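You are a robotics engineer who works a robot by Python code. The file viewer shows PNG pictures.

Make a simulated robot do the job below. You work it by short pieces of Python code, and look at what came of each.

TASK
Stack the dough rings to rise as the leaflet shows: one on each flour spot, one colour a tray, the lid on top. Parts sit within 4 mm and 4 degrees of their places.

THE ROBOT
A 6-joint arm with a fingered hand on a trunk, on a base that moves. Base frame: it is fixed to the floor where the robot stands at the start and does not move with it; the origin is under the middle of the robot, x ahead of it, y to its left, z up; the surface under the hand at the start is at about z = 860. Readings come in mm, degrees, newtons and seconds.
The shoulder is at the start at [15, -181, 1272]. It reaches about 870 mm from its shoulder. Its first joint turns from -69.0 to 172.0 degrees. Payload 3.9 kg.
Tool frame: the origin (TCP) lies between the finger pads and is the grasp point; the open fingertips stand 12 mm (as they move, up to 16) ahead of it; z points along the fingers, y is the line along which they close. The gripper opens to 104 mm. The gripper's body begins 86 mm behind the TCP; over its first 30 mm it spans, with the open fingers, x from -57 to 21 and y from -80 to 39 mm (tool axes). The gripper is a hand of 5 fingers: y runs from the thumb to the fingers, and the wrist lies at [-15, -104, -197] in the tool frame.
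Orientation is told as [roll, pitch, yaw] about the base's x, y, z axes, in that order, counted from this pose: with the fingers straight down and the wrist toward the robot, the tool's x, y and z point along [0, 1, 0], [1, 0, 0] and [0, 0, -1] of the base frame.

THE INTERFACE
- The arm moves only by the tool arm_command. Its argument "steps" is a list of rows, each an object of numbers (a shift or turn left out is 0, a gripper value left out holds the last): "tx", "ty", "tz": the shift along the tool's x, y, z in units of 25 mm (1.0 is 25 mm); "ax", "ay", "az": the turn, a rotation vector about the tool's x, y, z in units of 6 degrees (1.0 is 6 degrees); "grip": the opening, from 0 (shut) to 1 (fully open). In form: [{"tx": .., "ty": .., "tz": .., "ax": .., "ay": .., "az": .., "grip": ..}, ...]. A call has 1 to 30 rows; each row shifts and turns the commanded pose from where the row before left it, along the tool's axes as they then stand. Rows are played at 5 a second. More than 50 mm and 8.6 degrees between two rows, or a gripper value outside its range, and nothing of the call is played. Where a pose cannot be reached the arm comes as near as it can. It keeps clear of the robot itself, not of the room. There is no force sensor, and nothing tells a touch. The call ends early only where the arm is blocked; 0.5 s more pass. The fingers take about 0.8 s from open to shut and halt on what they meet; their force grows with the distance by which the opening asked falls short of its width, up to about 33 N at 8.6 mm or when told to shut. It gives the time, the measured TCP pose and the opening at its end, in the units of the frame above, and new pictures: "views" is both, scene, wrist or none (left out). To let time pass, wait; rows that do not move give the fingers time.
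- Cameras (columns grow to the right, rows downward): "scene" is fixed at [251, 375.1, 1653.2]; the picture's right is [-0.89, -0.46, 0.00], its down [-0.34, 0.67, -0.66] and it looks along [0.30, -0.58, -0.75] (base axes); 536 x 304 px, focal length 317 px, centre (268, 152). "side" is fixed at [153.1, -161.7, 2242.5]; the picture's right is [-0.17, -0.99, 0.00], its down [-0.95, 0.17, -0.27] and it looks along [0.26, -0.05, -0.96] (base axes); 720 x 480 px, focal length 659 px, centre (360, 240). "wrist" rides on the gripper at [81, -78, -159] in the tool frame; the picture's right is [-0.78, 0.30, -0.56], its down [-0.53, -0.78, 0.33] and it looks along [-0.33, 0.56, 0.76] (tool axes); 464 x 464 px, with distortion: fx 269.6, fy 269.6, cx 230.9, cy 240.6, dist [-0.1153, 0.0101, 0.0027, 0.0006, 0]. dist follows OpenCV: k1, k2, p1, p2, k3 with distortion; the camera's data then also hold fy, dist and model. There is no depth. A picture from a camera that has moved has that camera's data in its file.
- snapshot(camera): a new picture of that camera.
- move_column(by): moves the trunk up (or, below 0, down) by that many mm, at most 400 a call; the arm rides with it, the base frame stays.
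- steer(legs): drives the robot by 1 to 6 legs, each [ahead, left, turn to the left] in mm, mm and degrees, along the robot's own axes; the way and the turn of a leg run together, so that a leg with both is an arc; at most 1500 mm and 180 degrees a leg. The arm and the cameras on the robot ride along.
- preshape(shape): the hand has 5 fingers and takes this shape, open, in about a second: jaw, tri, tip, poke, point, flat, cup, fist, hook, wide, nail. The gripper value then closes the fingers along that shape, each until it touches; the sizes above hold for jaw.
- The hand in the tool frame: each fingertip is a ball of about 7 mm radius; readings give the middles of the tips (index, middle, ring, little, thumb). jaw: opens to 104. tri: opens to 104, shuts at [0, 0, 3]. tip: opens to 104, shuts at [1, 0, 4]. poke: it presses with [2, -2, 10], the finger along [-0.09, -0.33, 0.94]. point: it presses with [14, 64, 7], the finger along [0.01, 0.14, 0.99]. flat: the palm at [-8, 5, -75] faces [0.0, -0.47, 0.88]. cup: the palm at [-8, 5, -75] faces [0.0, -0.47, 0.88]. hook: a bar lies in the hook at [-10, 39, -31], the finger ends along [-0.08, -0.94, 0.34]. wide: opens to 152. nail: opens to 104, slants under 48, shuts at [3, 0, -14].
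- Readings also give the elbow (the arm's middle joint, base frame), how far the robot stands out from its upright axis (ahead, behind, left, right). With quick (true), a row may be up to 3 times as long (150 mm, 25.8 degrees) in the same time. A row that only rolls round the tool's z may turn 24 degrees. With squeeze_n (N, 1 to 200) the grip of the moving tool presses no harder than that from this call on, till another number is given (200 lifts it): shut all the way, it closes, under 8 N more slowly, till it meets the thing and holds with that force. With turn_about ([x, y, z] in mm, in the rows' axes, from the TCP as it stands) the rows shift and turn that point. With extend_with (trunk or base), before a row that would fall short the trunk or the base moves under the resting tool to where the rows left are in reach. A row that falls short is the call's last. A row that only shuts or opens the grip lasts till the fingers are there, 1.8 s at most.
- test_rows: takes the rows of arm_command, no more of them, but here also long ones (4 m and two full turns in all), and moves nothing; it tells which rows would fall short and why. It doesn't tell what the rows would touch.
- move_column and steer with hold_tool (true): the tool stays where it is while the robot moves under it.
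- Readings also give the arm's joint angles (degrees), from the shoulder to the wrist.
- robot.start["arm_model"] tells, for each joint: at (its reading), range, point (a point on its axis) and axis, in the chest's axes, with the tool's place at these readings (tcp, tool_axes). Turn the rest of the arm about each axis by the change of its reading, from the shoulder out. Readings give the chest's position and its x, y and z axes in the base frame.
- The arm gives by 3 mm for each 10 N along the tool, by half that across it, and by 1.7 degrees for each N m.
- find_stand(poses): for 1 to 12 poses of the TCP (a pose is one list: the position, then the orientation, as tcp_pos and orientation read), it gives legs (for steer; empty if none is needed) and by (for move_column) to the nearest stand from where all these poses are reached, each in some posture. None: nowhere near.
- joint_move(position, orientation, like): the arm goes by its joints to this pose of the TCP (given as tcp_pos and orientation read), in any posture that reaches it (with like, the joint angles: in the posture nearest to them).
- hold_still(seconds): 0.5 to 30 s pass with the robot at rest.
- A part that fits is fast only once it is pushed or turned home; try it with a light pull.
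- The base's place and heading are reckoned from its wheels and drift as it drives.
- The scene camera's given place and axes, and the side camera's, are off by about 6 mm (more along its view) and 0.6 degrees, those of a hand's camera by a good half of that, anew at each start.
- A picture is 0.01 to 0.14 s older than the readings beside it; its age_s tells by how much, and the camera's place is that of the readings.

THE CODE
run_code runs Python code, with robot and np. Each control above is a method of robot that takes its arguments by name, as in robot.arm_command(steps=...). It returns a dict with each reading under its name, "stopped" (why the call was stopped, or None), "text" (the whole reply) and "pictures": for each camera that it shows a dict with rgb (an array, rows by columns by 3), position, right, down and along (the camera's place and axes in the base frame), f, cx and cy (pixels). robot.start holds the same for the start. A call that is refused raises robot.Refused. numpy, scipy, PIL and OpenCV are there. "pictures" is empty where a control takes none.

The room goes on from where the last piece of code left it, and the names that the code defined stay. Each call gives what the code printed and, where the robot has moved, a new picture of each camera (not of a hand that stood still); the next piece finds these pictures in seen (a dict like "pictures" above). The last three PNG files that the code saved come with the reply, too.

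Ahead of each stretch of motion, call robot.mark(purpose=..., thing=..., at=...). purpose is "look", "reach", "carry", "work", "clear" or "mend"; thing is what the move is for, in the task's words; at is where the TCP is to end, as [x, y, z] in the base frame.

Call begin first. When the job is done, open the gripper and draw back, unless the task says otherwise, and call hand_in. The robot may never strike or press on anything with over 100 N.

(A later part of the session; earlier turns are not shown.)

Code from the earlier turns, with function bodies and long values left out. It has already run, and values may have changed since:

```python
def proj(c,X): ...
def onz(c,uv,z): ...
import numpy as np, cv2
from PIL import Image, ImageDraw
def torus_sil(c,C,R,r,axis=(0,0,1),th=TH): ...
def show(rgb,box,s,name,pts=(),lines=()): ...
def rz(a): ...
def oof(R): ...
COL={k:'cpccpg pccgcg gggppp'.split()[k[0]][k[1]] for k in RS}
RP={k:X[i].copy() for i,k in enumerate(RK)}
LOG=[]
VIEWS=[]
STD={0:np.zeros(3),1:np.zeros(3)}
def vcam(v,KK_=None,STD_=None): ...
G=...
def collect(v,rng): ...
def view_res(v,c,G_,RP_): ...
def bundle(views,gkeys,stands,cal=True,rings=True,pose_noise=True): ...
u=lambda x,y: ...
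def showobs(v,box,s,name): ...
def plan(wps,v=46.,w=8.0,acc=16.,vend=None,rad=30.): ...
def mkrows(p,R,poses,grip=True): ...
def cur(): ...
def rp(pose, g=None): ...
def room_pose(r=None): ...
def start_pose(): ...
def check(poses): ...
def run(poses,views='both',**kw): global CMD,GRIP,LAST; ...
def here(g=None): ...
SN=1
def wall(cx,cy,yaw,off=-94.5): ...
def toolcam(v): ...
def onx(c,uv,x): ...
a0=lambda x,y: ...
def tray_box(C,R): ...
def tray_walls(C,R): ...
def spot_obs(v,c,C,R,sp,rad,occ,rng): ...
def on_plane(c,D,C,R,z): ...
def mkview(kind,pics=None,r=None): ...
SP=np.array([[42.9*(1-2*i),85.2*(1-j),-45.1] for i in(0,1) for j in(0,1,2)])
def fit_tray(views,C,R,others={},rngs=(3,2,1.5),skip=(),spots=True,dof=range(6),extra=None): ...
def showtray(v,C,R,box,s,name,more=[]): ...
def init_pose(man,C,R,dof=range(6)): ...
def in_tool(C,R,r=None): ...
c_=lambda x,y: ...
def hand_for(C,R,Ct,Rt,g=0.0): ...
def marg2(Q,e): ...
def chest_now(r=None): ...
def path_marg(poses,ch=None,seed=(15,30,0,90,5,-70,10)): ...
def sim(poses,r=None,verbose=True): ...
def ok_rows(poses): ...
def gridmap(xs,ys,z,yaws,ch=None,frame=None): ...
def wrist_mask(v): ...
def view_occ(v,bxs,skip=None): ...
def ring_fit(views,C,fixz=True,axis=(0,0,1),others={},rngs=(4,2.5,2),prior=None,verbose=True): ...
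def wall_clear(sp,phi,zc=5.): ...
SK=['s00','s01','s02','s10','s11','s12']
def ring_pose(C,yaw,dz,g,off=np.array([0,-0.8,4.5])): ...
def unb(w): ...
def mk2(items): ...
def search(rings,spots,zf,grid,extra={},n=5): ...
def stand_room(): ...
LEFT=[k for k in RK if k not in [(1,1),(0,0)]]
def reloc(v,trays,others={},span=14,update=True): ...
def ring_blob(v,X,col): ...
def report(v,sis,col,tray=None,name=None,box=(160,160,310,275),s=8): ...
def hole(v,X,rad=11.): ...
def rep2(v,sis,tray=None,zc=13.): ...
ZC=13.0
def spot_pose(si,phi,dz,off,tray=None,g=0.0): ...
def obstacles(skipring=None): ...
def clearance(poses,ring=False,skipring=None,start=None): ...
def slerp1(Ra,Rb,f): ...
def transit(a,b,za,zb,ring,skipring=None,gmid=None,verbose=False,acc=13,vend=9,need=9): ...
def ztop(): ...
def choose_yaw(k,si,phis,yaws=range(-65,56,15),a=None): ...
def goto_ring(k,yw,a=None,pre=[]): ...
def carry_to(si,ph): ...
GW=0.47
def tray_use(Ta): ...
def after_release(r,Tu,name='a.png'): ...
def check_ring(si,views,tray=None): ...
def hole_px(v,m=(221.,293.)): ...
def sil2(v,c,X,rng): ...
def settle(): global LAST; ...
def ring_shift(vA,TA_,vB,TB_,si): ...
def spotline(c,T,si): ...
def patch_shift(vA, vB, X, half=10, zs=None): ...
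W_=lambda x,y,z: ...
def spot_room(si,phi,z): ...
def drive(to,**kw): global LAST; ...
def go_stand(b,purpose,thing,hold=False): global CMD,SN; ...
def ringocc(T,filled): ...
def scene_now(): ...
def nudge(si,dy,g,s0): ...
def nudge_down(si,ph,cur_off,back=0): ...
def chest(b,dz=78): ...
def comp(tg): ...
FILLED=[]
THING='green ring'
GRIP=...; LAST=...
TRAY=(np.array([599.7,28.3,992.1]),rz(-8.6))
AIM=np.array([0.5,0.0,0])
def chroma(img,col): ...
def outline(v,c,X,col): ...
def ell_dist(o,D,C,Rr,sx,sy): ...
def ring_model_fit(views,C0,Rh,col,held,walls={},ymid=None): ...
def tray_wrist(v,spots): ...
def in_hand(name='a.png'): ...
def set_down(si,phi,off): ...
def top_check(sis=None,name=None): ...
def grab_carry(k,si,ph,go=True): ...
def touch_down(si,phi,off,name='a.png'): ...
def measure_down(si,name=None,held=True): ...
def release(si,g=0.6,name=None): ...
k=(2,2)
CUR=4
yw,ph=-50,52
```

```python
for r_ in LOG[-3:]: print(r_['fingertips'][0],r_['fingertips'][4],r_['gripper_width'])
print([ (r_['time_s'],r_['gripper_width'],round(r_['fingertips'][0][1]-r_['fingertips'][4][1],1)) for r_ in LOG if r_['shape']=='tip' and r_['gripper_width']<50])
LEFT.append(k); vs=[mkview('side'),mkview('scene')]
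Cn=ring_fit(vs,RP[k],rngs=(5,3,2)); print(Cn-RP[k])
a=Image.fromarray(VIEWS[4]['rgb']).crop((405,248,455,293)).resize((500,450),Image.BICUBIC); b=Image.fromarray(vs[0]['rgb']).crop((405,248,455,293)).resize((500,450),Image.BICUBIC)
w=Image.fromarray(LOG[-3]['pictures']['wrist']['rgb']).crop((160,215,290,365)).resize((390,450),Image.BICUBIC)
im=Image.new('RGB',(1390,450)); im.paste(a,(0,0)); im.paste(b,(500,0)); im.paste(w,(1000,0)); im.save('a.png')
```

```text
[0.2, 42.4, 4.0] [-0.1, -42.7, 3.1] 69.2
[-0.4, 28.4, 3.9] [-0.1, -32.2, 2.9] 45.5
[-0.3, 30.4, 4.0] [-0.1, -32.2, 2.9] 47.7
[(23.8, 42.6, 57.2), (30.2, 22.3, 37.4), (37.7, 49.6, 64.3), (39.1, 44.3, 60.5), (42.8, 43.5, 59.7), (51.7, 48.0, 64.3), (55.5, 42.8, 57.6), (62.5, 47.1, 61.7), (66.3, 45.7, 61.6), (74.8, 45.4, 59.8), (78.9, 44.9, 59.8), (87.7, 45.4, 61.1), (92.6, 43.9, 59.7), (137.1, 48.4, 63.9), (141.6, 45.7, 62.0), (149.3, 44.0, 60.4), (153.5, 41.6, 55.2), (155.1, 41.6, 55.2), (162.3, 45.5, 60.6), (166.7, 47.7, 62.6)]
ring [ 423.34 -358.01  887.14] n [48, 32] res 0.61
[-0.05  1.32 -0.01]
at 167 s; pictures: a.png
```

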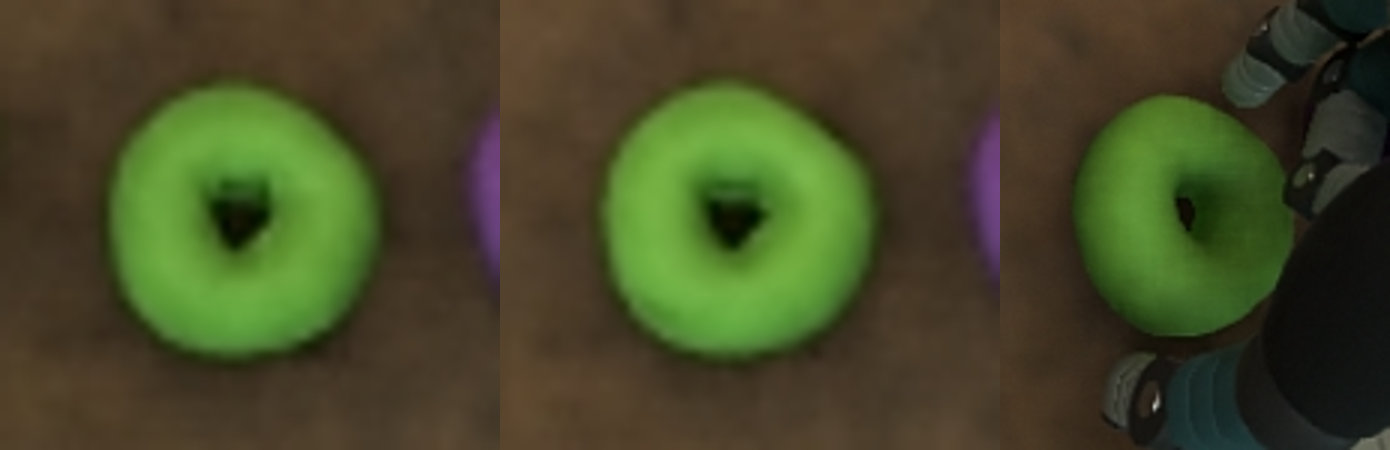

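```python
RP[k]=Cn
def width_along(k,yw):
    v=mkview('side',robot.snapshot(camera='side')['pictures']) if k in WIDE_NOW else VIEWS[4]; c=vcam(v); p=outline(v,c,RP[k],COL[k]); Q=onz(c,p,G['rz'])-RP[k]; m,_=torus_sil(c,RP[k],G['rR'],G['rr']); M=onz(c,m,G['rz'])-RP[k]
    ang=lambda Z:np.degrees(np.arctan2(Z[:,1],Z[:,0])); rad=lambda Z:np.hypot(Z[:,0],Z[:,1]); out=[]
    for a in (yw,yw+180):
        w1=np.abs((ang(Q)-a+180)%360-180)<14; w2=np.abs((ang(M)-a+180)%360-180)<14; out.append(rad(Q)[w1].mean()-rad(M)[w2].mean()+G['rR']+G['rr'])
    return sum(out)
WIDE_NOW={}
for k_,y_ in (((2,0),-5),((2,1),25),((2,2),-50),((2,2),-65),((2,2),-35)): print(k_,y_,round(width_along(k_,y_),1))
def grab_carry(k,si,ph,go=True):
    global GW
    pics=settle(); v=mkview('wrist',pics); Cr=ring_fit([v],RP[k],rngs=(5,3,2),verbose=False); p,Rh=room_pose(); o=Rh.T@(Cr-p); wd=width_along(k,oof(Rh)[2]); GW=float(np.clip(wd-11,42.5,46.5)/104)
    print('ring vs map',(Cr-RP[k])[:2].round(1),'in tool',o.round(1),'n',len(v['robs']),'w',LAST['gripper_width'],'ring width %.1f ask %.1f'%(wd,GW*104))
    if np.abs(o[:2]).max()>5 or len(v['robs'])<15: raise RuntimeError('ring off')
    p,R=start_pose(); d=np.array([o[0]-.3,o[1]+1.0,o[2]-4.2]); d[np.abs(d)<[1.3,2.3,2.0]]=0; p2=p+R@d
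    robot.mark(purpose='reach',thing=THING,at=[float(x) for x in p2])
    run([(p2,R,0.58),(p2,R,GW)],views=None,squeeze_n=2); LEFT.remove(k)
    robot.mark(purpose='carry',thing=THING,at=[float(x) for x in p2+[0,0,24]])
    run([(p2+[0,0,z],R,GW) for z in (4,12,20,24)],views='wrist'); pics=settle(); v=mkview('wrist',pics); p,Rh=room_pose()
    C,x,n=ring_model_fit([v],p+Rh@[0,-1,6.],Rh,THING[0],True,{},-1.5); o=Rh.T@(C-p); print('lifted: in hand',o.round(1),'tilt %.0f sx %.2f'%tuple(x[3:5]),n,'w',LAST['gripper_width'])
    if n[0]<25 or abs(o[0])>8 or o[2]>12: raise RuntimeError('not held well')
    if go: return carry_to(si,ph)
def goto_ring(k,yw,a=None,purpose='reach'):
    a=a or here(); g=unb(ring_pose(RP[k],yw,0,0.67,np.array([0,-.8,4.3])))
    b=transit(a,g,ztop()-4,G['rz']+52,False,k,verbose=True); pl=b[1]
    if b[2]>2 and b[3]>4 and ok_rows(pl):
        robot.mark(purpose=purpose,thing=THING,at=[float(x) for x in g[0]])
        return run(pl,views='wrist')
    raise RuntimeError('no path')
r=goto_ring(k,-62,purpose='mend')
r=grab_carry(k,CUR,ph)
o,tilt=in_hand()
```

```text
(2, 0) -5 56.1
(2, 1) 25 56.2
(2, 2) -50 55.7
(2, 2) -65 55.1
(2, 2) -35 56.2
plan: rows 20 margin 15 far-clear 20.0 min-clear 10.7 dv 25 fy 0.50 lift 0 dq 9
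t 171.0 room [ 425.03 -359.81  893.3 ] [  0.2    0.2  -61.98] err [1.71 0.4  2.25] [ 0.27 -0.08  0.01] w 69.8 q [ -4.  53.   0.  72.  20. -58.  69.] chest z 1350.0
ring vs map [ 3.  -1.7] in tool [ 2.  -0.7  6.1] n 37 w 69.8 ring width 55.2 ask 44.2
t 172.1 room [ 425.63 -359.5   893.3 ] [  0.2    0.1  -61.98] err [ 0.82 -0.08  2.25] [ 0.18 -0.13  0.02] w 45.6 q [ -4.  53.   0.  72.  20. -58.  69.] chest z 1350.0
t 173.3 room [ 424.32 -357.91  916.2 ] [  0.2    0.1  -61.98] err [-0.48  1.52  1.15] [ 0.18 -0.13  0.02] w 43.1 q [ -7.  57.   0.  77.  23. -60.  72.] chest z 1350.0
lifted: in hand [ 2.1 -2.5  5.8] tilt -6 sx 1.05 [41] w 43.1
plan: rows 20 margin 15 far-clear 15.0 min-clear 15.0 dv 25 fy 0.50 lift 0 dq 9
t 177.8 room [557.55  35.39 979.8 ] [-0.    0.3  43.42] err [-0.43  1.15  0.2 ] [-0.21  0.22  0.02] w 44.7 q [ 24.  25.   0.  93.  45. -85. -31.] chest z 1350.0
tray seen off [-0.5  0.4 -1.2] in hand [-2.6 -4.2 16. ] tilt -49 sx 1.16 sy 1.57 [9, 25] tips-1: -1.2 w 44.7
at 178 s; pictures: scene, wrist, side, a.png
```

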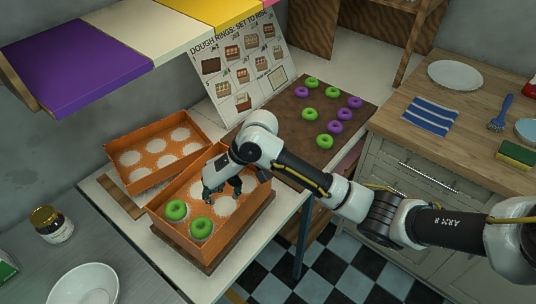

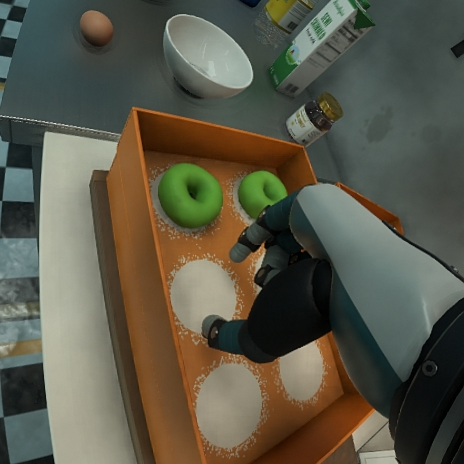

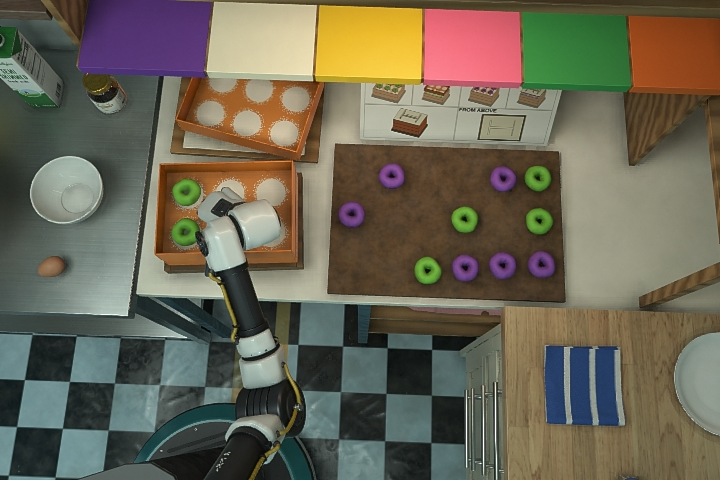

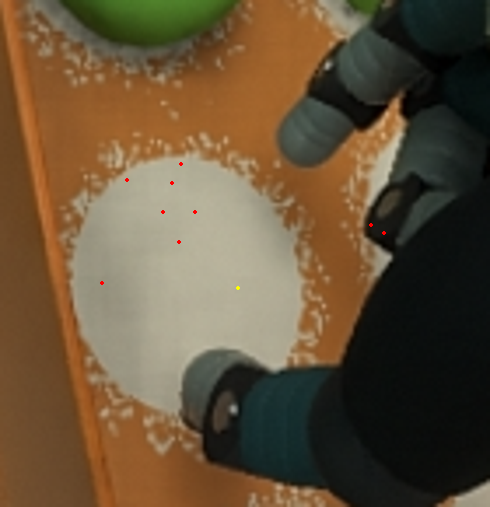

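```python
import inspect
from PIL import Image
ps=robot.snapshot(camera='side')['pictures']; pc=robot.snapshot(camera='scene')['pictures']; pw=robot.snapshot(camera='wrist')['pictures']
Image.fromarray(ps['side']['rgb']).resize((1440,960),Image.LANCZOS).save('a.png')
Image.fromarray(pc['scene']['rgb']).resize((1072,608),Image.LANCZOS).save('b.png')
Image.fromarray(pw['wrist']['rgb']).resize((928,928),Image.LANCZOS).save('c.png')
print(LEFT, {k:RP[k].round(1) for k in RP if k in LEFT or k==(2,2)})
print(G, WIDE_NOW, GRIP, GW)
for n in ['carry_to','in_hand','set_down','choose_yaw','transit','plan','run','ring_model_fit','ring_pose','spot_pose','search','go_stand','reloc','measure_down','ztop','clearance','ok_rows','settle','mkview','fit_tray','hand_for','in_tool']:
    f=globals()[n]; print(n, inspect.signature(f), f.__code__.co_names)
print(LAST['text'] if 'text' in LAST else LAST)
```

```text
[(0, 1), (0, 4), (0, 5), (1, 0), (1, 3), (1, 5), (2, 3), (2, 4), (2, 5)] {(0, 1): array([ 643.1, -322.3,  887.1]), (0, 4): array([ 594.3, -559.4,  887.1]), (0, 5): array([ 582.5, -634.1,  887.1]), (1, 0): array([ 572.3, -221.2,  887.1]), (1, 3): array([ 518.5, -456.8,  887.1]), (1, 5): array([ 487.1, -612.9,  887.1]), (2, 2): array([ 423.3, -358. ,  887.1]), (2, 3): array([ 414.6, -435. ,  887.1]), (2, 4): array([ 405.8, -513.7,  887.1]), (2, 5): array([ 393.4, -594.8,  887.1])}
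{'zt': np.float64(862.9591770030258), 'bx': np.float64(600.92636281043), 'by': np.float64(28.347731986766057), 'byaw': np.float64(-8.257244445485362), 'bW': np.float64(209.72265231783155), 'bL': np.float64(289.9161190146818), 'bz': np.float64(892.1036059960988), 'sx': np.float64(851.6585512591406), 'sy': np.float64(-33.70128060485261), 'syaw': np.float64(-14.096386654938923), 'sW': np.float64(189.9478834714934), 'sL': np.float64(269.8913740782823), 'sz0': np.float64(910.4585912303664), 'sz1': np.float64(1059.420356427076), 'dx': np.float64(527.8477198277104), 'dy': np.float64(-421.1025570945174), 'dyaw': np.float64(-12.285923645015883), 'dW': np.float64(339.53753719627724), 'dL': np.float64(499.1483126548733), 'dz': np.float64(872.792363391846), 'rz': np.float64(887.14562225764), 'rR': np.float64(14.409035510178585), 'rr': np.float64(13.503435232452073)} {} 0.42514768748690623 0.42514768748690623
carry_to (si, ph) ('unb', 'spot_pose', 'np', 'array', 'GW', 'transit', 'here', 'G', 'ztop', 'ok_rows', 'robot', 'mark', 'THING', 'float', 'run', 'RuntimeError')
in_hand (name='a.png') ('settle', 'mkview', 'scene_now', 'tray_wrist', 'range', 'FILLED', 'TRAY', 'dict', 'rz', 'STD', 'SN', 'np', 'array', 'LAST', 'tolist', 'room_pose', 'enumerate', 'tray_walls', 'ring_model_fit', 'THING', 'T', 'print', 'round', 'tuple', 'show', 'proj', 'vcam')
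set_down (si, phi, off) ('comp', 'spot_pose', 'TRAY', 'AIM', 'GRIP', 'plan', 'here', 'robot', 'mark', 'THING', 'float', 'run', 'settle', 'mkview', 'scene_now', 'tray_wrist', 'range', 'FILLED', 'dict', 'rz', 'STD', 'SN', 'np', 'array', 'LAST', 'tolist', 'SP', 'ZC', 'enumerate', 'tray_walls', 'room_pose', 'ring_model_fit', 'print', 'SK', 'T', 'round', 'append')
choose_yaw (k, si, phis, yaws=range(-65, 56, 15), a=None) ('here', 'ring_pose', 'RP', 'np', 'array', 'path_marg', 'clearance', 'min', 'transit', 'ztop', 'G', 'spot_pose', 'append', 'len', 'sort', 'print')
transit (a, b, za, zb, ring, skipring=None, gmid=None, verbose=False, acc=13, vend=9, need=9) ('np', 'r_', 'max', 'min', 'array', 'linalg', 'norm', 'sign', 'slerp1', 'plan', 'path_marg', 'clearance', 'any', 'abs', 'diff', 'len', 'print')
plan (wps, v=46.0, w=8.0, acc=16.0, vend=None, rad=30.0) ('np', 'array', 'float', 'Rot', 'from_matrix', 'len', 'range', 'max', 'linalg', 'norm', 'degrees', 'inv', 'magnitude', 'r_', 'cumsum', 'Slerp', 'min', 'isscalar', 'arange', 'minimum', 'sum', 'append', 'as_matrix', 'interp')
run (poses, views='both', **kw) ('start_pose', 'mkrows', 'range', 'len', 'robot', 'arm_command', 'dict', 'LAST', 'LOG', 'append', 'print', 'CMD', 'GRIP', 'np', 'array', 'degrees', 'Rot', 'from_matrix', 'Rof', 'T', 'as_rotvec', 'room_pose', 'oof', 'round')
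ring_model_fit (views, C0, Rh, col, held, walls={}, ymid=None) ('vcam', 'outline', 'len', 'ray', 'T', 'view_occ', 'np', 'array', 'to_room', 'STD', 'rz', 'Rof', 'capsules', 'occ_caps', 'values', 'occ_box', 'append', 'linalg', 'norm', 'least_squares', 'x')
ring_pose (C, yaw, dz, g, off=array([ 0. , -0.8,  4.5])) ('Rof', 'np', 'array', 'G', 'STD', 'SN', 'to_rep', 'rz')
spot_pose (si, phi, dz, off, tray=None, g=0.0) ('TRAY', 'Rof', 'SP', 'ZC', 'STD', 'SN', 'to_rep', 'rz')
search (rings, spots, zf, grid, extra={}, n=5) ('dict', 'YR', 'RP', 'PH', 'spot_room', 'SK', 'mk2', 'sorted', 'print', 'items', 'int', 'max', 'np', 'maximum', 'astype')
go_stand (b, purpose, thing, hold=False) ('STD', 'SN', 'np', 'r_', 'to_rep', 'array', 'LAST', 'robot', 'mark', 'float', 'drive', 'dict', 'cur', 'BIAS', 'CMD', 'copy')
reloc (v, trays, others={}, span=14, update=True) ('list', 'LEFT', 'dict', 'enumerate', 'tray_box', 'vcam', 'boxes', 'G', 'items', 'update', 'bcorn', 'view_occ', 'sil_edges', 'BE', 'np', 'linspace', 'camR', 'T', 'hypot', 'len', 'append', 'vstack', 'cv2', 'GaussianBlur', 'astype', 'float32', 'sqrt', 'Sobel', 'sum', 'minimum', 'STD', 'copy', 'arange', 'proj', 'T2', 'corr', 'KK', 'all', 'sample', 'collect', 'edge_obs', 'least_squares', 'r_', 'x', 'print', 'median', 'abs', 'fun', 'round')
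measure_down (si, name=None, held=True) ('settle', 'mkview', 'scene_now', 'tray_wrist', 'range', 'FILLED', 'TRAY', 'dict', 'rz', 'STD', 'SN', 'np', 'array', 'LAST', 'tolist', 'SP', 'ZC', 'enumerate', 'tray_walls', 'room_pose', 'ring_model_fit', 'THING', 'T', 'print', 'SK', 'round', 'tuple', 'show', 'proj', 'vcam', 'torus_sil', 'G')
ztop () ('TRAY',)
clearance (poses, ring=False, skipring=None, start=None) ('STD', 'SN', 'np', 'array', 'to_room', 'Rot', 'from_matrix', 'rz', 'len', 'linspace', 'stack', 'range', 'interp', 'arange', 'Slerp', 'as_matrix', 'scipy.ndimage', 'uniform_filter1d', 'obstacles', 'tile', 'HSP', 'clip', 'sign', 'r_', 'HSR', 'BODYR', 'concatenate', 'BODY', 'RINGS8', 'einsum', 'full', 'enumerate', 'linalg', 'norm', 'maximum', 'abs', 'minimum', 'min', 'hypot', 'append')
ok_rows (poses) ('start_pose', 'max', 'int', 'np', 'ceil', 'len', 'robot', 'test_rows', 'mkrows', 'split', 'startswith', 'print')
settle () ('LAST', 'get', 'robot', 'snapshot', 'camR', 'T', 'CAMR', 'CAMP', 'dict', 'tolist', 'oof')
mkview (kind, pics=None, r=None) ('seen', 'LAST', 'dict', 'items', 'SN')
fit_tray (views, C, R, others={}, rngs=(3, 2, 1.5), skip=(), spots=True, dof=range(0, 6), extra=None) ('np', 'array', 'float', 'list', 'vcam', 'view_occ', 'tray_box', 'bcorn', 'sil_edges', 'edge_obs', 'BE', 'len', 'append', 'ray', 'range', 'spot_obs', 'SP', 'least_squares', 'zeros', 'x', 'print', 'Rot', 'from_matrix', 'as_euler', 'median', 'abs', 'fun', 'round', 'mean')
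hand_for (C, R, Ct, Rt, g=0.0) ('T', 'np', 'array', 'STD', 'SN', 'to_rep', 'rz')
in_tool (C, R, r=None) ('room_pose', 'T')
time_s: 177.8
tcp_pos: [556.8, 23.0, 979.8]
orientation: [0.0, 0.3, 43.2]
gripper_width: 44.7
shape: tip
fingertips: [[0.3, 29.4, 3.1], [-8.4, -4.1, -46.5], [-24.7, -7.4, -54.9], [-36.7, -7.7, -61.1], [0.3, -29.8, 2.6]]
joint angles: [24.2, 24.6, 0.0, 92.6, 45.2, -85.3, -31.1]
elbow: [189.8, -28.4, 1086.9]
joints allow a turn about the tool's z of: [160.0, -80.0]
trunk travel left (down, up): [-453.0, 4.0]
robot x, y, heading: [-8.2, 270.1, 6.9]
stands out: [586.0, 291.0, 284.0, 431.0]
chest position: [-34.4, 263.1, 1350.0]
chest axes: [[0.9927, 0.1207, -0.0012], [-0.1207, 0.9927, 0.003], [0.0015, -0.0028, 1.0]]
at 178 s; pictures: a.png, b.png, c.png
```

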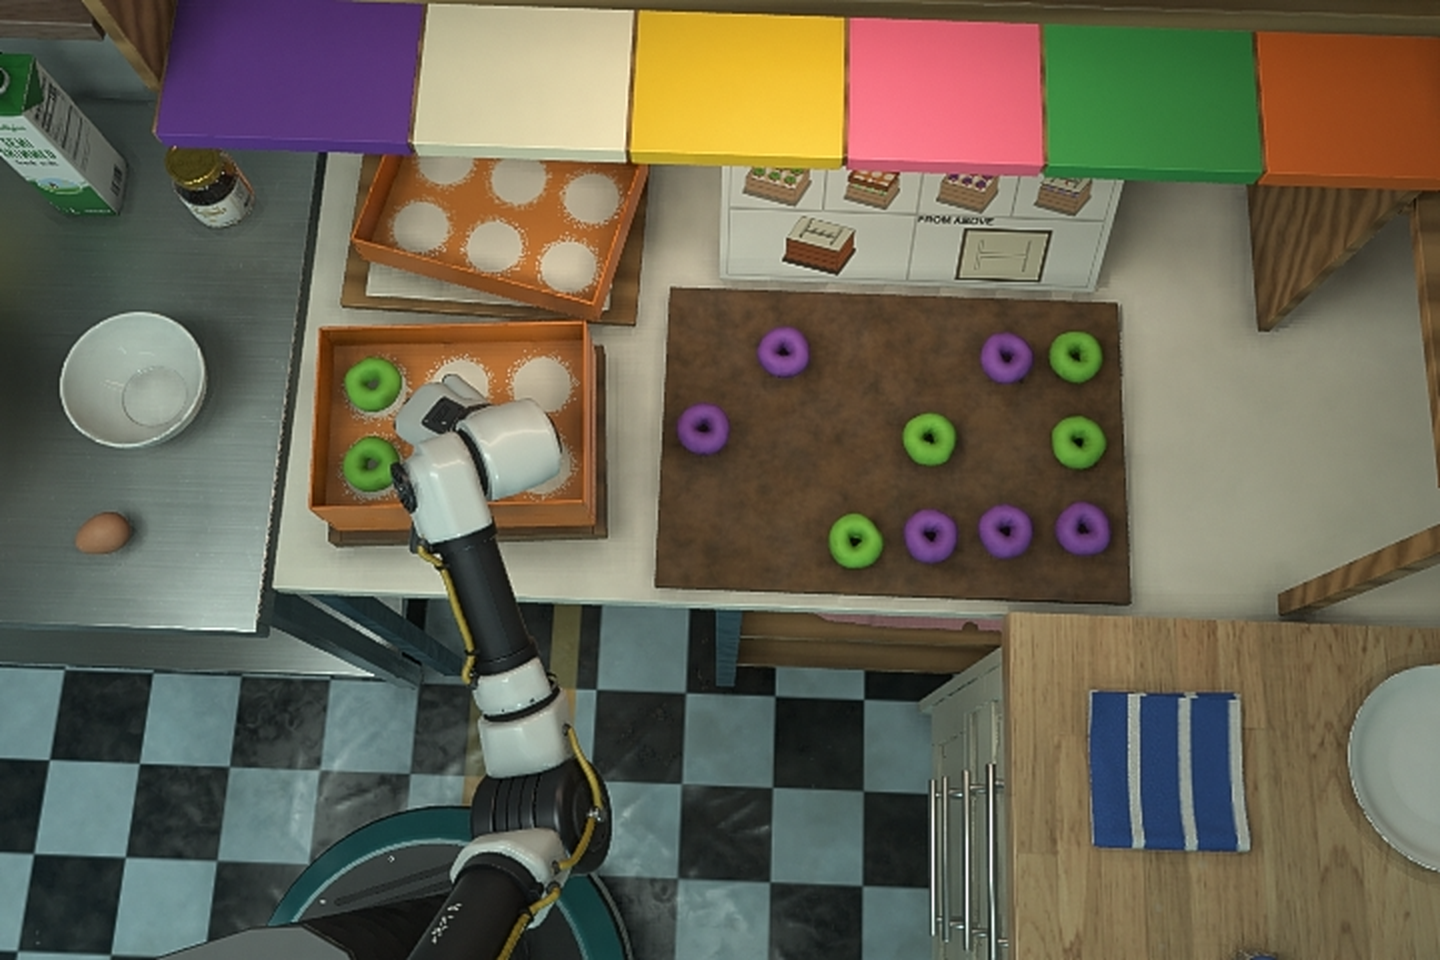

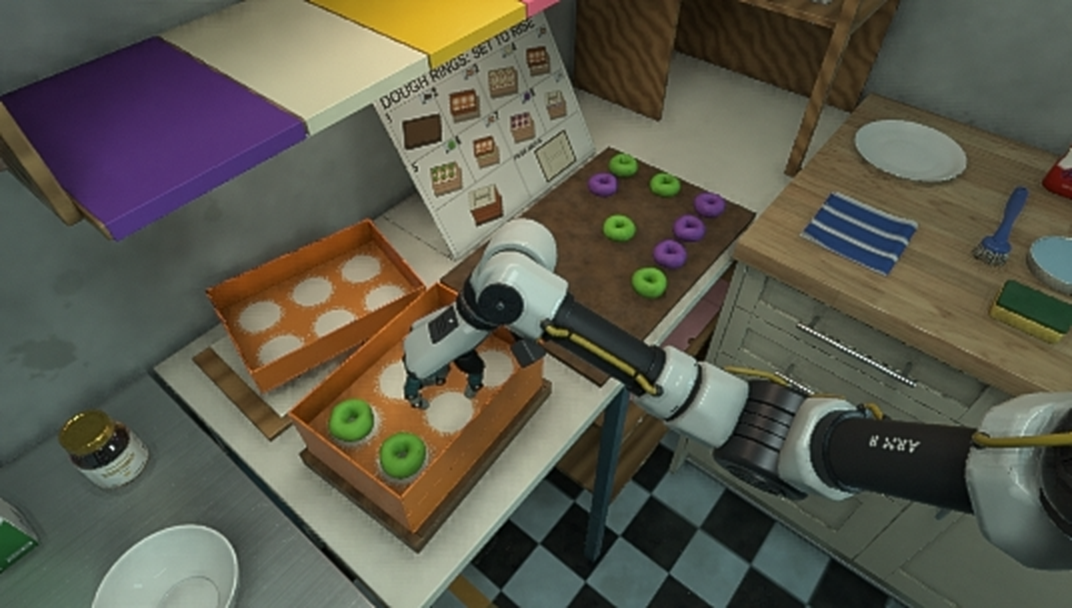

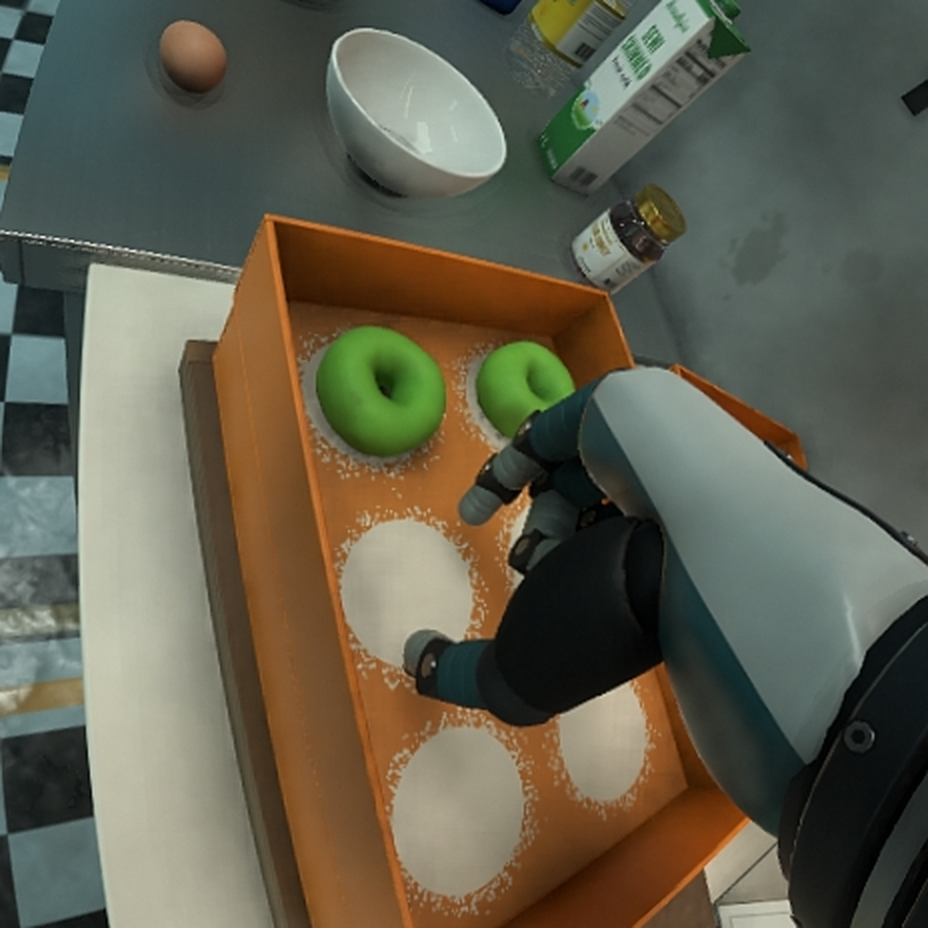

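```python
LEFT.append((2,2))
vs=mkview('side',ps); vc=mkview('scene',pc)
C=ring_fit([vs,vc],RP[(2,2)]); 
for k in [(2,3),(1,3),(2,4)]:
    print(k, (ring_fit([vs,vc],RP[k],verbose=False)-RP[k]).round(1), (ring_fit([vs],RP[k],verbose=False)-RP[k]).round(1), (ring_fit([vc],RP[k],verbose=False)-RP[k]).round(1))
print((2,2), (C-RP[(2,2)]).round(1), (ring_fit([vs],RP[(2,2)],verbose=False)-RP[(2,2)]).round(1), (ring_fit([vc],RP[(2,2)],verbose=False)-RP[(2,2)]).round(1))
print(len(LOG), type(LOG[-1]), (LOG[-1].keys() if isinstance(LOG[-1],dict) else LOG[-1]))
for L in LOG[-60:]:
    try:
        print(L['time_s'],L['tcp_pos'],L['orientation'],L['gripper_width'],L.get('fingertips')[0],L.get('fingertips')[4])
    except Exception as e: print(str(L)[:200])
im=ps['side']['rgb'][250:290,408:448]
Image.fromarray(im).resize((800,800),Image.BICUBIC).save('a.png')
```

```text
ring [ 422.49 -355.99  887.14] n [48, 32] res 0.62
(2, 3) [-0.3  0.  -0. ] [-0.2  0.  -0. ] [-0.5  0.3 -0. ]
(1, 3) [-0.2 -0.2  0. ] [-0.1 -0.1 -0. ] [-0.2 -0.7 -0. ]
(2, 4) [-0.1 -0.1 -0. ] [-0.  -0.2 -0. ] [-0.3  0.2 -0. ]
(2, 2) [-0.8  2.  -0. ] [-0.8  1.6 -0. ] [-0.9  2.9  0. ]
73 <class 'dict'> dict_keys(['stopped', 'text', 'time_s', 'tcp_pos', 'orientation', 'gripper_width', 'shape', 'fingertips', 'joint angles', 'elbow', "joints allow a turn about the tool's z of", 'trunk travel left (down, up)', 'robot x, y, heading', 'stands out', 'chest position', 'chest axes', 'pictures'])
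36.4 [662.8, -261.1, 893.9] [-0.3, 0.0, -5.5] 70.3 [-0.5, 42.2, 3.9] [-0.1, -43.9, 3.0]
37.7 [662.3, -261.8, 890.3] [-0.3, 0.0, -5.5] 49.6 [-0.7, 30.7, 4.2] [0.3, -33.6, 1.8]
39.1 [661.9, -257.6, 918.6] [-0.3, 0.0, -5.5] 44.3 [0.5, 29.6, 4.1] [-0.4, -30.9, 2.1]
42.8 [569.2, 105.3, 932.0] [0.0, 0.1, 31.2] 43.5 [0.5, 29.6, 4.1] [0.3, -30.1, 2.0]
44.5 [570.1, 104.4, 915.1] [0.1, 0.2, 30.8] 65.6 [0.7, 39.5, 3.6] [0.4, -40.2, 3.1]
45.9 [571.0, 105.0, 979.3] [0.1, 0.2, 30.7] 70.5 [-0.1, 41.3, 3.5] [0.1, -42.3, 2.7]
47.6 [530.5, -95.5, 980.5] [0.2, 0.0, 27.1] 70.5 [-0.1, 41.3, 3.5] [0.1, -42.3, 2.7]
50.4 [532.5, -388.3, 888.7] [-0.3, 0.3, 9.7] 71.7 [0.4, 41.3, 3.9] [0.1, -42.3, 2.7]
51.7 [533.3, -388.7, 892.3] [-0.3, 0.3, 9.7] 48.0 [-0.8, 28.9, 4.0] [0.0, -35.4, 2.7]
55.5 [560.9, 30.2, 929.8] [0.5, 0.3, 52.7] 42.8 [-0.1, 25.4, 4.3] [-0.4, -32.2, 3.0]
57.2 [560.4, 27.8, 915.4] [0.0, 0.1, 53.2] 61.6 [0.0, 38.7, 3.9] [0.0, -39.5, 2.9]
61.0 [630.2, -406.5, 889.0] [-0.2, 0.1, -5.5] 67.8 [-0.3, 42.3, 3.5] [0.1, -43.2, 2.9]
62.5 [631.8, -405.7, 888.5] [-0.3, 0.1, -5.5] 47.1 [0.4, 28.6, 4.0] [0.0, -33.1, 3.7]
66.3 [645.0, 15.2, 928.2] [0.4, 0.4, 41.0] 45.7 [-0.1, 28.5, 3.9] [0.0, -33.1, 3.7]
68.0 [647.1, 15.0, 912.6] [-0.2, -0.1, 41.0] 63.1 [-0.3, 39.3, 3.4] [-0.8, -39.9, 2.3]
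72.1 [619.1, -489.3, 888.9] [-0.3, 0.3, -35.4] 69.7 [0.0, 40.9, 2.7] [-0.6, -41.5, 3.1]
74.8 [619.5, -489.9, 887.7] [-0.4, 0.2, -35.4] 45.4 [0.2, 29.1, 4.2] [-0.6, -30.7, 3.6]
78.9 [631.5, -70.3, 930.1] [0.0, 0.2, 35.8] 44.9 [0.2, 29.1, 4.2] [-0.6, -30.7, 3.6]
80.6 [631.0, -71.4, 913.6] [0.0, 0.2, 35.8] 65.2 [-0.2, 38.8, 4.3] [0.2, -39.6, 2.9]
85.1 [494.1, -537.8, 892.4] [-0.2, 0.5, 9.7] 71.9 [0.0, 40.6, 4.1] [-0.7, -42.1, 3.5]
87.7 [494.3, -537.8, 892.5] [-0.2, 0.4, 9.7] 45.4 [-0.1, 30.2, 4.3] [0.9, -30.9, 2.2]
92.6 [544.1, -59.0, 929.9] [0.1, 0.4, 35.9] 43.9 [0.6, 29.4, 4.4] [-0.6, -30.3, 2.6]
94.3 [546.5, -52.7, 915.0] [0.2, 0.0, 36.0] 62.9 [-0.2, 38.4, 3.6] [-0.5, -40.1, 3.0]
96.7 [557.5, 26.5, 915.4] [0.3, 0.2, 60.8] 64.8 [-0.3, 39.9, 4.3] [0.2, -41.0, 2.9]
97.8 [560.7, 30.0, 913.4] [0.3, 0.2, 60.8] 64.8 [-0.3, 39.9, 4.3] [0.2, -41.0, 2.9]
98.4 [562.4, 35.9, 912.8] [0.3, 0.3, 60.8] 65.5 [-0.3, 39.9, 4.3] [0.2, -41.0, 2.9]
98.8 [564.8, 37.2, 913.1] [0.3, 0.2, 60.8] 65.5 [-0.3, 39.9, 4.3] [0.2, -41.0, 2.9]
100.2 [559.8, 32.3, 976.1] [0.3, 0.2, 60.8] 64.8 [-0.3, 39.9, 4.3] [-0.3, -39.7, 2.4]
104.7 [560.2, 25.0, 976.3] [0.4, 0.4, 61.4] 64.8 [-0.3, 39.9, 4.3] [-0.3, -39.7, 2.4]
107.4 [543.9, -59.9, 915.1] [-0.2, -0.1, 36.0] 63.1 [0.4, 38.1, 4.7] [-0.3, -39.7, 2.4]
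108.5 [540.3, -61.6, 915.4] [-0.2, -0.1, 36.0] 60.6 [-0.2, 35.0, 5.7] [0.4, -36.6, 2.7]
111.1 [570.0, 107.9, 913.5] [-0.2, -0.1, 27.9] 62.2 [-0.4, 38.5, 4.7] [-0.3, -38.8, 2.6]
112.2 [575.8, 109.9, 912.7] [-0.2, -0.1, 27.9] 57.1 [-0.4, 34.5, 3.3] [0.7, -37.2, 3.6]
113.2 [571.2, 105.9, 913.0] [-0.2, -0.1, 27.9] 57.3 [0.3, 35.2, 4.1] [0.7, -37.2, 3.6]
114.9 [572.3, 106.1, 960.8] [-0.2, -0.1, 27.9] 63.5 [-0.2, 39.0, 3.9] [-0.4, -39.5, 2.7]
116.5 [572.7, 107.4, 1038.8] [-0.1, -0.1, 27.9] 63.5 [-0.2, 39.0, 3.9] [-0.4, -39.5, 2.7]
117.4 [572.8, 107.3, 1040.4] [-0.2, -0.1, 27.9] 99.9 [6.7, 57.3, 2.3] [-0.4, -58.8, 1.9]
119.5 [762.2, -21.6, 1029.7] [-1.2, -19.7, -10.4] 30.2 [5.4, 17.7, 3.3] [1.2, -16.9, 0.7]
123.1 [762.1, -20.5, 979.7] [-1.5, -19.6, -10.3] 0.0 [5.8, 8.9, 4.6] [2.5, -5.1, 2.1]
125.2 [760.2, -21.6, 1005.8] [-1.6, -20.1, -10.3] 0.0 [5.3, 7.1, 3.6] [2.5, -5.1, 2.1]
128.9 [505.9, 31.0, 978.2] [-2.7, -19.9, 7.5] 0.0 [5.3, 7.1, 3.6] [-0.1, -5.5, 2.0]
130.3 [506.1, 32.2, 961.4] [-0.9, -20.7, 7.0] 0.0 [4.7, 6.6, 3.8] [0.4, -5.0, 2.3]
133.3 [473.2, -218.4, 950.1] [0.0, 0.1, -5.2] 84.1 [5.9, 48.5, 4.5] [0.0, -50.1, 2.6]
134.2 [473.3, -218.2, 950.5] [0.0, 0.0, -5.2] 97.9 [-0.8, 56.8, 3.1] [0.2, -60.1, 1.1]
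135.8 [475.3, -218.0, 893.9] [0.0, 0.1, -5.2] 67.6 [-0.1, 38.7, 3.8] [0.2, -39.6, 4.4]
137.1 [476.2, -216.7, 890.1] [0.0, 0.0, -5.2] 48.4 [0.6, 30.9, 4.5] [-0.1, -33.0, 3.0]
141.6 [568.6, 108.1, 979.0] [0.0, 0.1, 31.2] 45.7 [0.5, 29.9, 4.3] [0.1, -32.1, 3.1]
143.3 [573.4, 105.4, 965.7] [0.0, 0.1, 31.2] 64.4 [0.2, 39.3, 4.5] [-0.4, -40.1, 3.8]
147.2 [452.6, -296.1, 892.7] [0.2, 0.1, 24.7] 70.0 [-0.1, 40.8, 4.2] [1.0, -42.1, 2.9]
149.3 [453.5, -296.4, 893.8] [0.1, 0.2, 24.7] 44.0 [-0.4, 29.5, 4.6] [0.2, -30.9, 3.6]
153.5 [654.4, 94.4, 980.1] [0.1, -0.1, 32.5] 41.6 [0.4, 26.9, 4.1] [0.8, -28.3, 3.5]
155.1 [659.5, 90.9, 967.9] [-0.2, 0.1, 32.0] 41.6 [0.4, 26.9, 4.1] [0.8, -28.3, 3.5]
156.2 [659.3, 90.5, 967.2] [-0.2, 0.2, 32.0] 59.6 [0.3, 37.0, 4.5] [-0.4, -38.7, 3.1]
160.2 [420.0, -372.9, 890.0] [0.0, 0.1, -50.1] 69.2 [0.2, 42.4, 4.0] [-0.1, -42.7, 3.1]
162.3 [423.3, -371.9, 889.9] [0.0, 0.1, -50.1] 45.5 [-0.4, 28.4, 3.9] [-0.1, -32.2, 2.9]
166.7 [556.7, 24.4, 980.0] [0.1, 0.0, 43.3] 47.7 [-0.3, 30.4, 4.0] [-0.1, -32.2, 2.9]
171.0 [422.8, -371.7, 893.3] [0.2, 0.2, -62.2] 69.8 [0.5, 40.3, 4.4] [-0.4, -43.0, 3.2]
172.1 [423.4, -371.4, 893.3] [0.2, 0.1, -62.2] 45.6 [-0.3, 28.8, 4.5] [-0.3, -32.2, 2.6]
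173.3 [422.1, -369.8, 916.2] [0.2, 0.1, -62.2] 43.1 [0.0, 26.7, 4.1] [-0.7, -30.9, 2.5]
177.8 [556.8, 23.0, 979.8] [0.0, 0.3, 43.2] 44.7 [0.3, 29.4, 3.1] [0.3, -29.8, 2.6]
at 178 s; pictures: a.png
```

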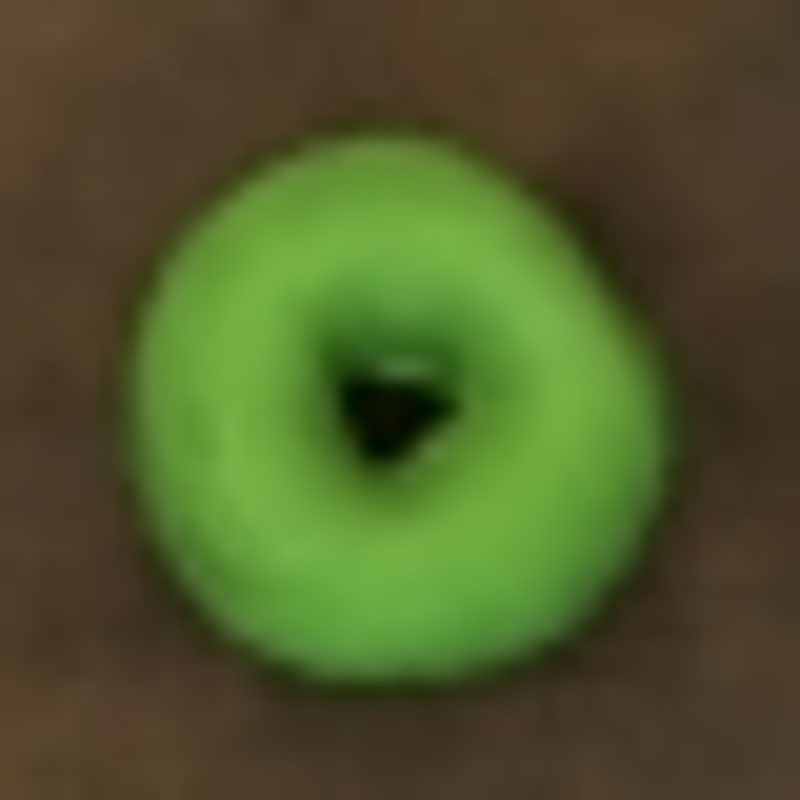

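```python
RP[(2,2)]=C.copy(); WIDE_NOW={(2,2):1}
print([(yw,round(float(width_along((2,2),yw)),1)) for yw in range(-90,91,15)])
print(choose_yaw((2,2),4,[52,58],yaws=[5,15,25,35,45]))
```

```text
[(-90, 55.5), (-75, 53.8), (-60, 53.9), (-45, 55.1), (-30, 56.1), (-15, 56.9), (0, 56.7), (15, 56.6), (30, 56.5), (45, 56.2), (60, 55.8), (75, 54.7), (90, 55.0)]
yaw 5 phi 52 margins 13 14 clear 18.0 14.8 rows 16 16
yaw 5 phi 58 margins 13 14 clear 18.0 14.7 rows 16 16
yaw 15 phi 58 margins 7 10 clear 17.8 14.4 rows 16 16
(5, 52)
at 178 s; pictures: none, as the robot has not moved
```

```python
r=goto_ring((2,2),5,purpose='mend')
pics=settle(); v=mkview('wrist',pics); Cr=ring_fit([v],RP[(2,2)],rngs=(5,3,2)); p,Rh=room_pose(); print(Rh.T@(Cr-p), p, LAST['gripper_width'])
```

```text
plan: rows 16 margin 13 far-clear 18.1 min-clear 17.5 dv 25 fy 0.30 lift 0 dq 8
t 181.8 room [ 425.62 -356.6   891.2 ] [-0.    0.1   5.22] err [2.73 0.8  0.15] [-0.01  0.1   0.22] w 69.0 q [  1.  63.   0.  56.  90. -45. -41.] chest z 1349.7
ring [ 423.09 -356.26  887.14] n [38] res 0.78
[ 1.71 -1.49  4.23] [ 424.74 -357.82  891.37] 69.0
at 182 s; pictures: scene, wrist, side
```

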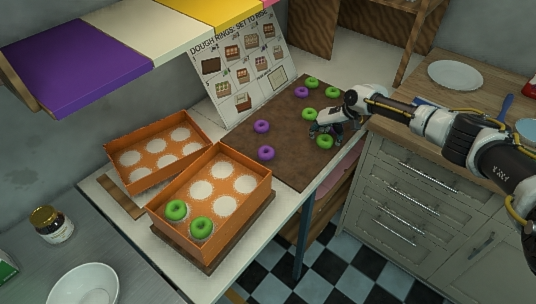

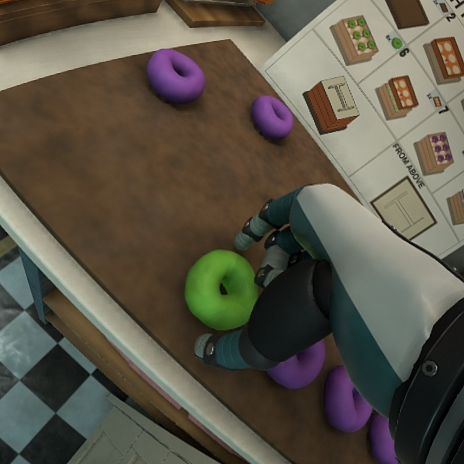

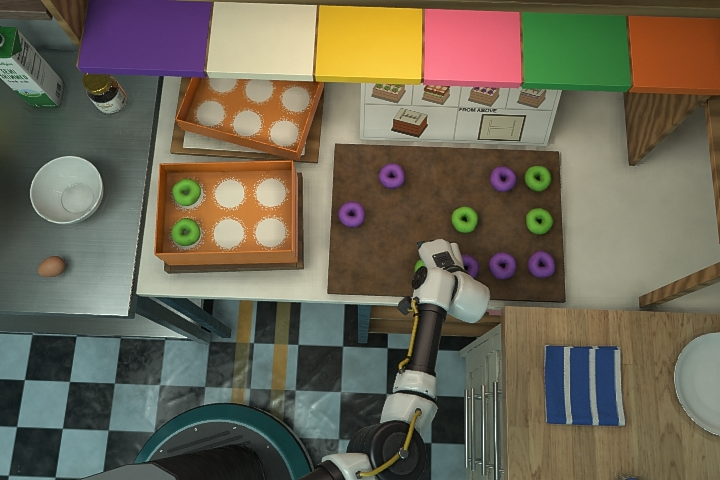

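```python
def grab2(k,ask=None,zo=2.8,sq=3,purpose='reach'):
    global GW
    pics=settle(); v=mkview('wrist',pics); Cr=ring_fit([v],RP[k],rngs=(5,3,2),verbose=False); p,Rh=room_pose(); o=Rh.T@(Cr-p); wd=width_along(k,oof(Rh)[2])
    GW=float((ask or np.clip(wd-12.5,41.5,45.0))/104)
    print('ring vs map',(Cr-RP[k])[:2].round(1),'in tool',o.round(1),'n',len(v['robs']),'w',LAST['gripper_width'],'ring width %.1f ask %.1f'%(wd,GW*104))
    if np.abs(o[:2]).max()>5 or len(v['robs'])<15: raise RuntimeError('ring off')
    p,R=start_pose(); d=np.array([o[0]-.2,o[1]+1.0,o[2]-zo]); d[np.abs(d)<[0.8,1.8,1.0]]=0; p2=p+R@d
    robot.mark(purpose=purpose,thing=THING,at=[float(x) for x in p2])
    run([(p2,R,0.58),(p2,R,GW)],views=None,squeeze_n=sq); LEFT.remove(k)
    robot.mark(purpose='carry',thing=THING,at=[float(x) for x in p2+[0,0,24]])
    run([(p2+[0,0,z],R,GW) for z in (4,12,20,24)],views='wrist'); pics=settle(); v=mkview('wrist',pics); p,Rh=room_pose()
    C,x,n=ring_model_fit([v],p+Rh@[0,-1,5.],Rh,THING[0],True,{},-1.5); o=Rh.T@(C-p); print('lifted: in hand',o.round(1),'tilt %.0f sx %.2f'%tuple(x[3:5]),n,'w',LAST['gripper_width'],LAST['fingertips'][0],LAST['fingertips'][4])
    if n[0]<25 or abs(o[0])>8 or o[2]>12: raise RuntimeError('not held well')
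    return o
o=grab2((2,2),43.5,purpose='mend')
Image.fromarray(settle()['wrist']['rgb'][180:400,150:370]).resize((880,880),Image.BICUBIC).save('a.png')
```

```text
ring vs map [ 0.6 -0.3] in tool [ 1.7 -1.5  4.2] n 38 w 69.0 ring width 60.4 ask 43.5
t 183.1 room [ 423.62 -356.51  889.8 ] [-0.    0.1   5.22] err [ 0.85 -0.6   0.19] [-0.01  0.1   0.22] w 44.3 q [ -0.  63.   0.  57.  90. -45. -40.] chest z 1349.7
t 184.5 room [ 424.62 -356.01  914.6 ] [-0.    0.1   5.22] err [ 1.85 -0.1   0.99] [-0.01  0.1   0.22] w 40.3 q [ -6.  68.   0.  63.  94. -42. -36.] chest z 1349.7
lifted: in hand [ 1.1 -2.7  5.1] tilt -6 sx 1.02 [40] w 40.3 [-0.2, 26.8, 4.0] [0.4, -30.3, 2.9]
at 185 s; pictures: scene, wrist, side, a.png
```

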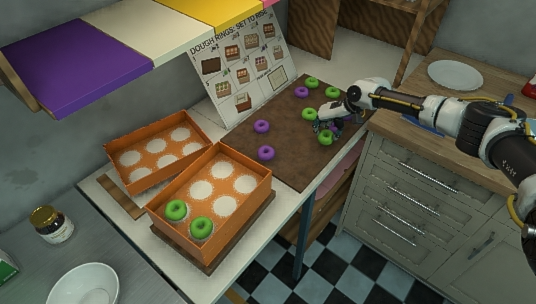

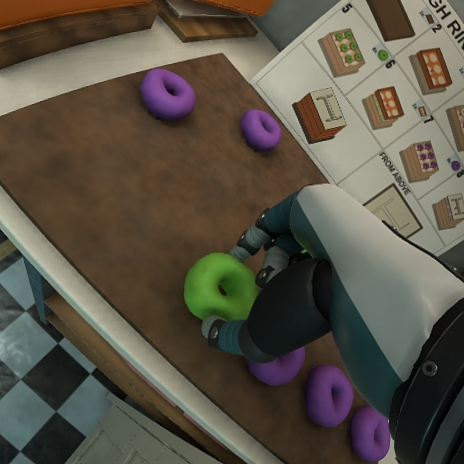

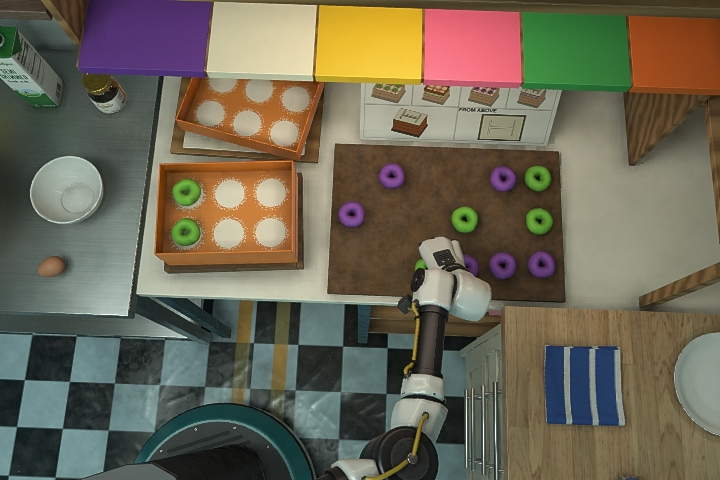

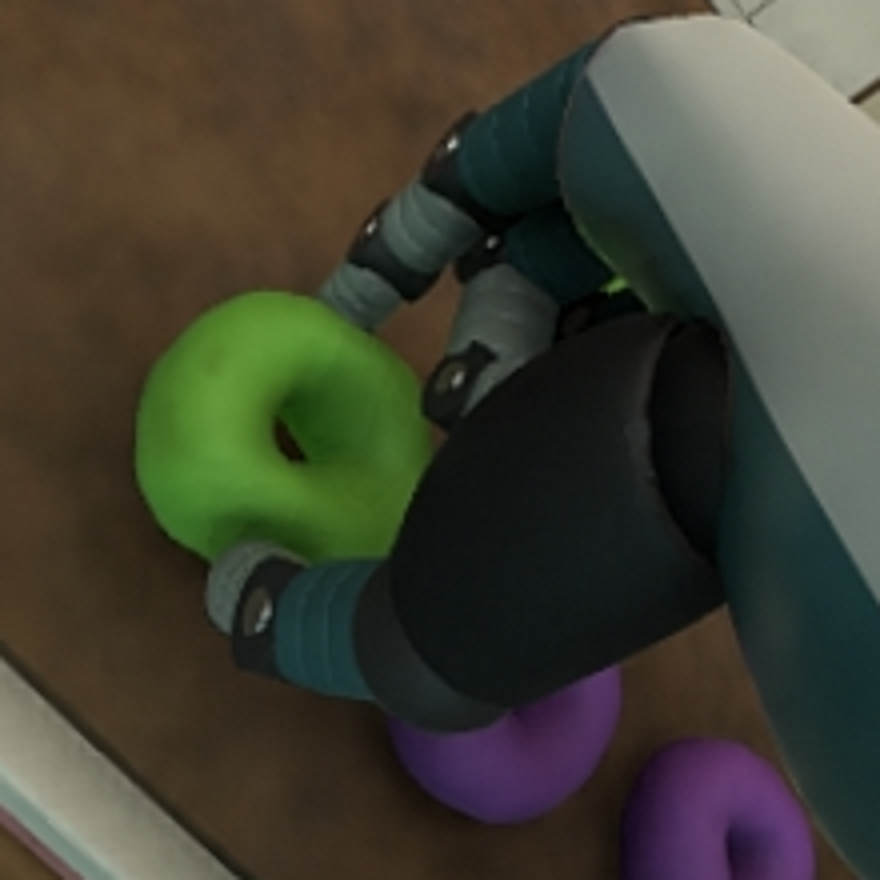

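```python
WIDE_NOW={}
r=carry_to(4,52); res=in_hand(); print(res)
```

```text
plan: rows 16 margin 13 far-clear 14.8 min-clear 14.8 dv 50 fy 0.75 lift 0 dq 8
t 189.1 room [557.45  34.69 980.8 ] [-0.1  -0.1  43.42] err [-0.53  0.45  1.2 ] [-0.   -0.14  0.02] w 40.3 q [ 24.  25.   0.  93.  46. -85. -31.] chest z 1350.1
tray seen off [-0.2 -0.6 -0.9] in hand [ 1.5 -1.9  6.2] tilt -13 sx 0.97 sy 0.91 [42, 43] tips-1: -2.8 w 40.3
(array([ 1.51, -1.86,  6.25]), np.float64(-12.56117875622677))
at 189 s; pictures: scene, wrist, side, a.png
```

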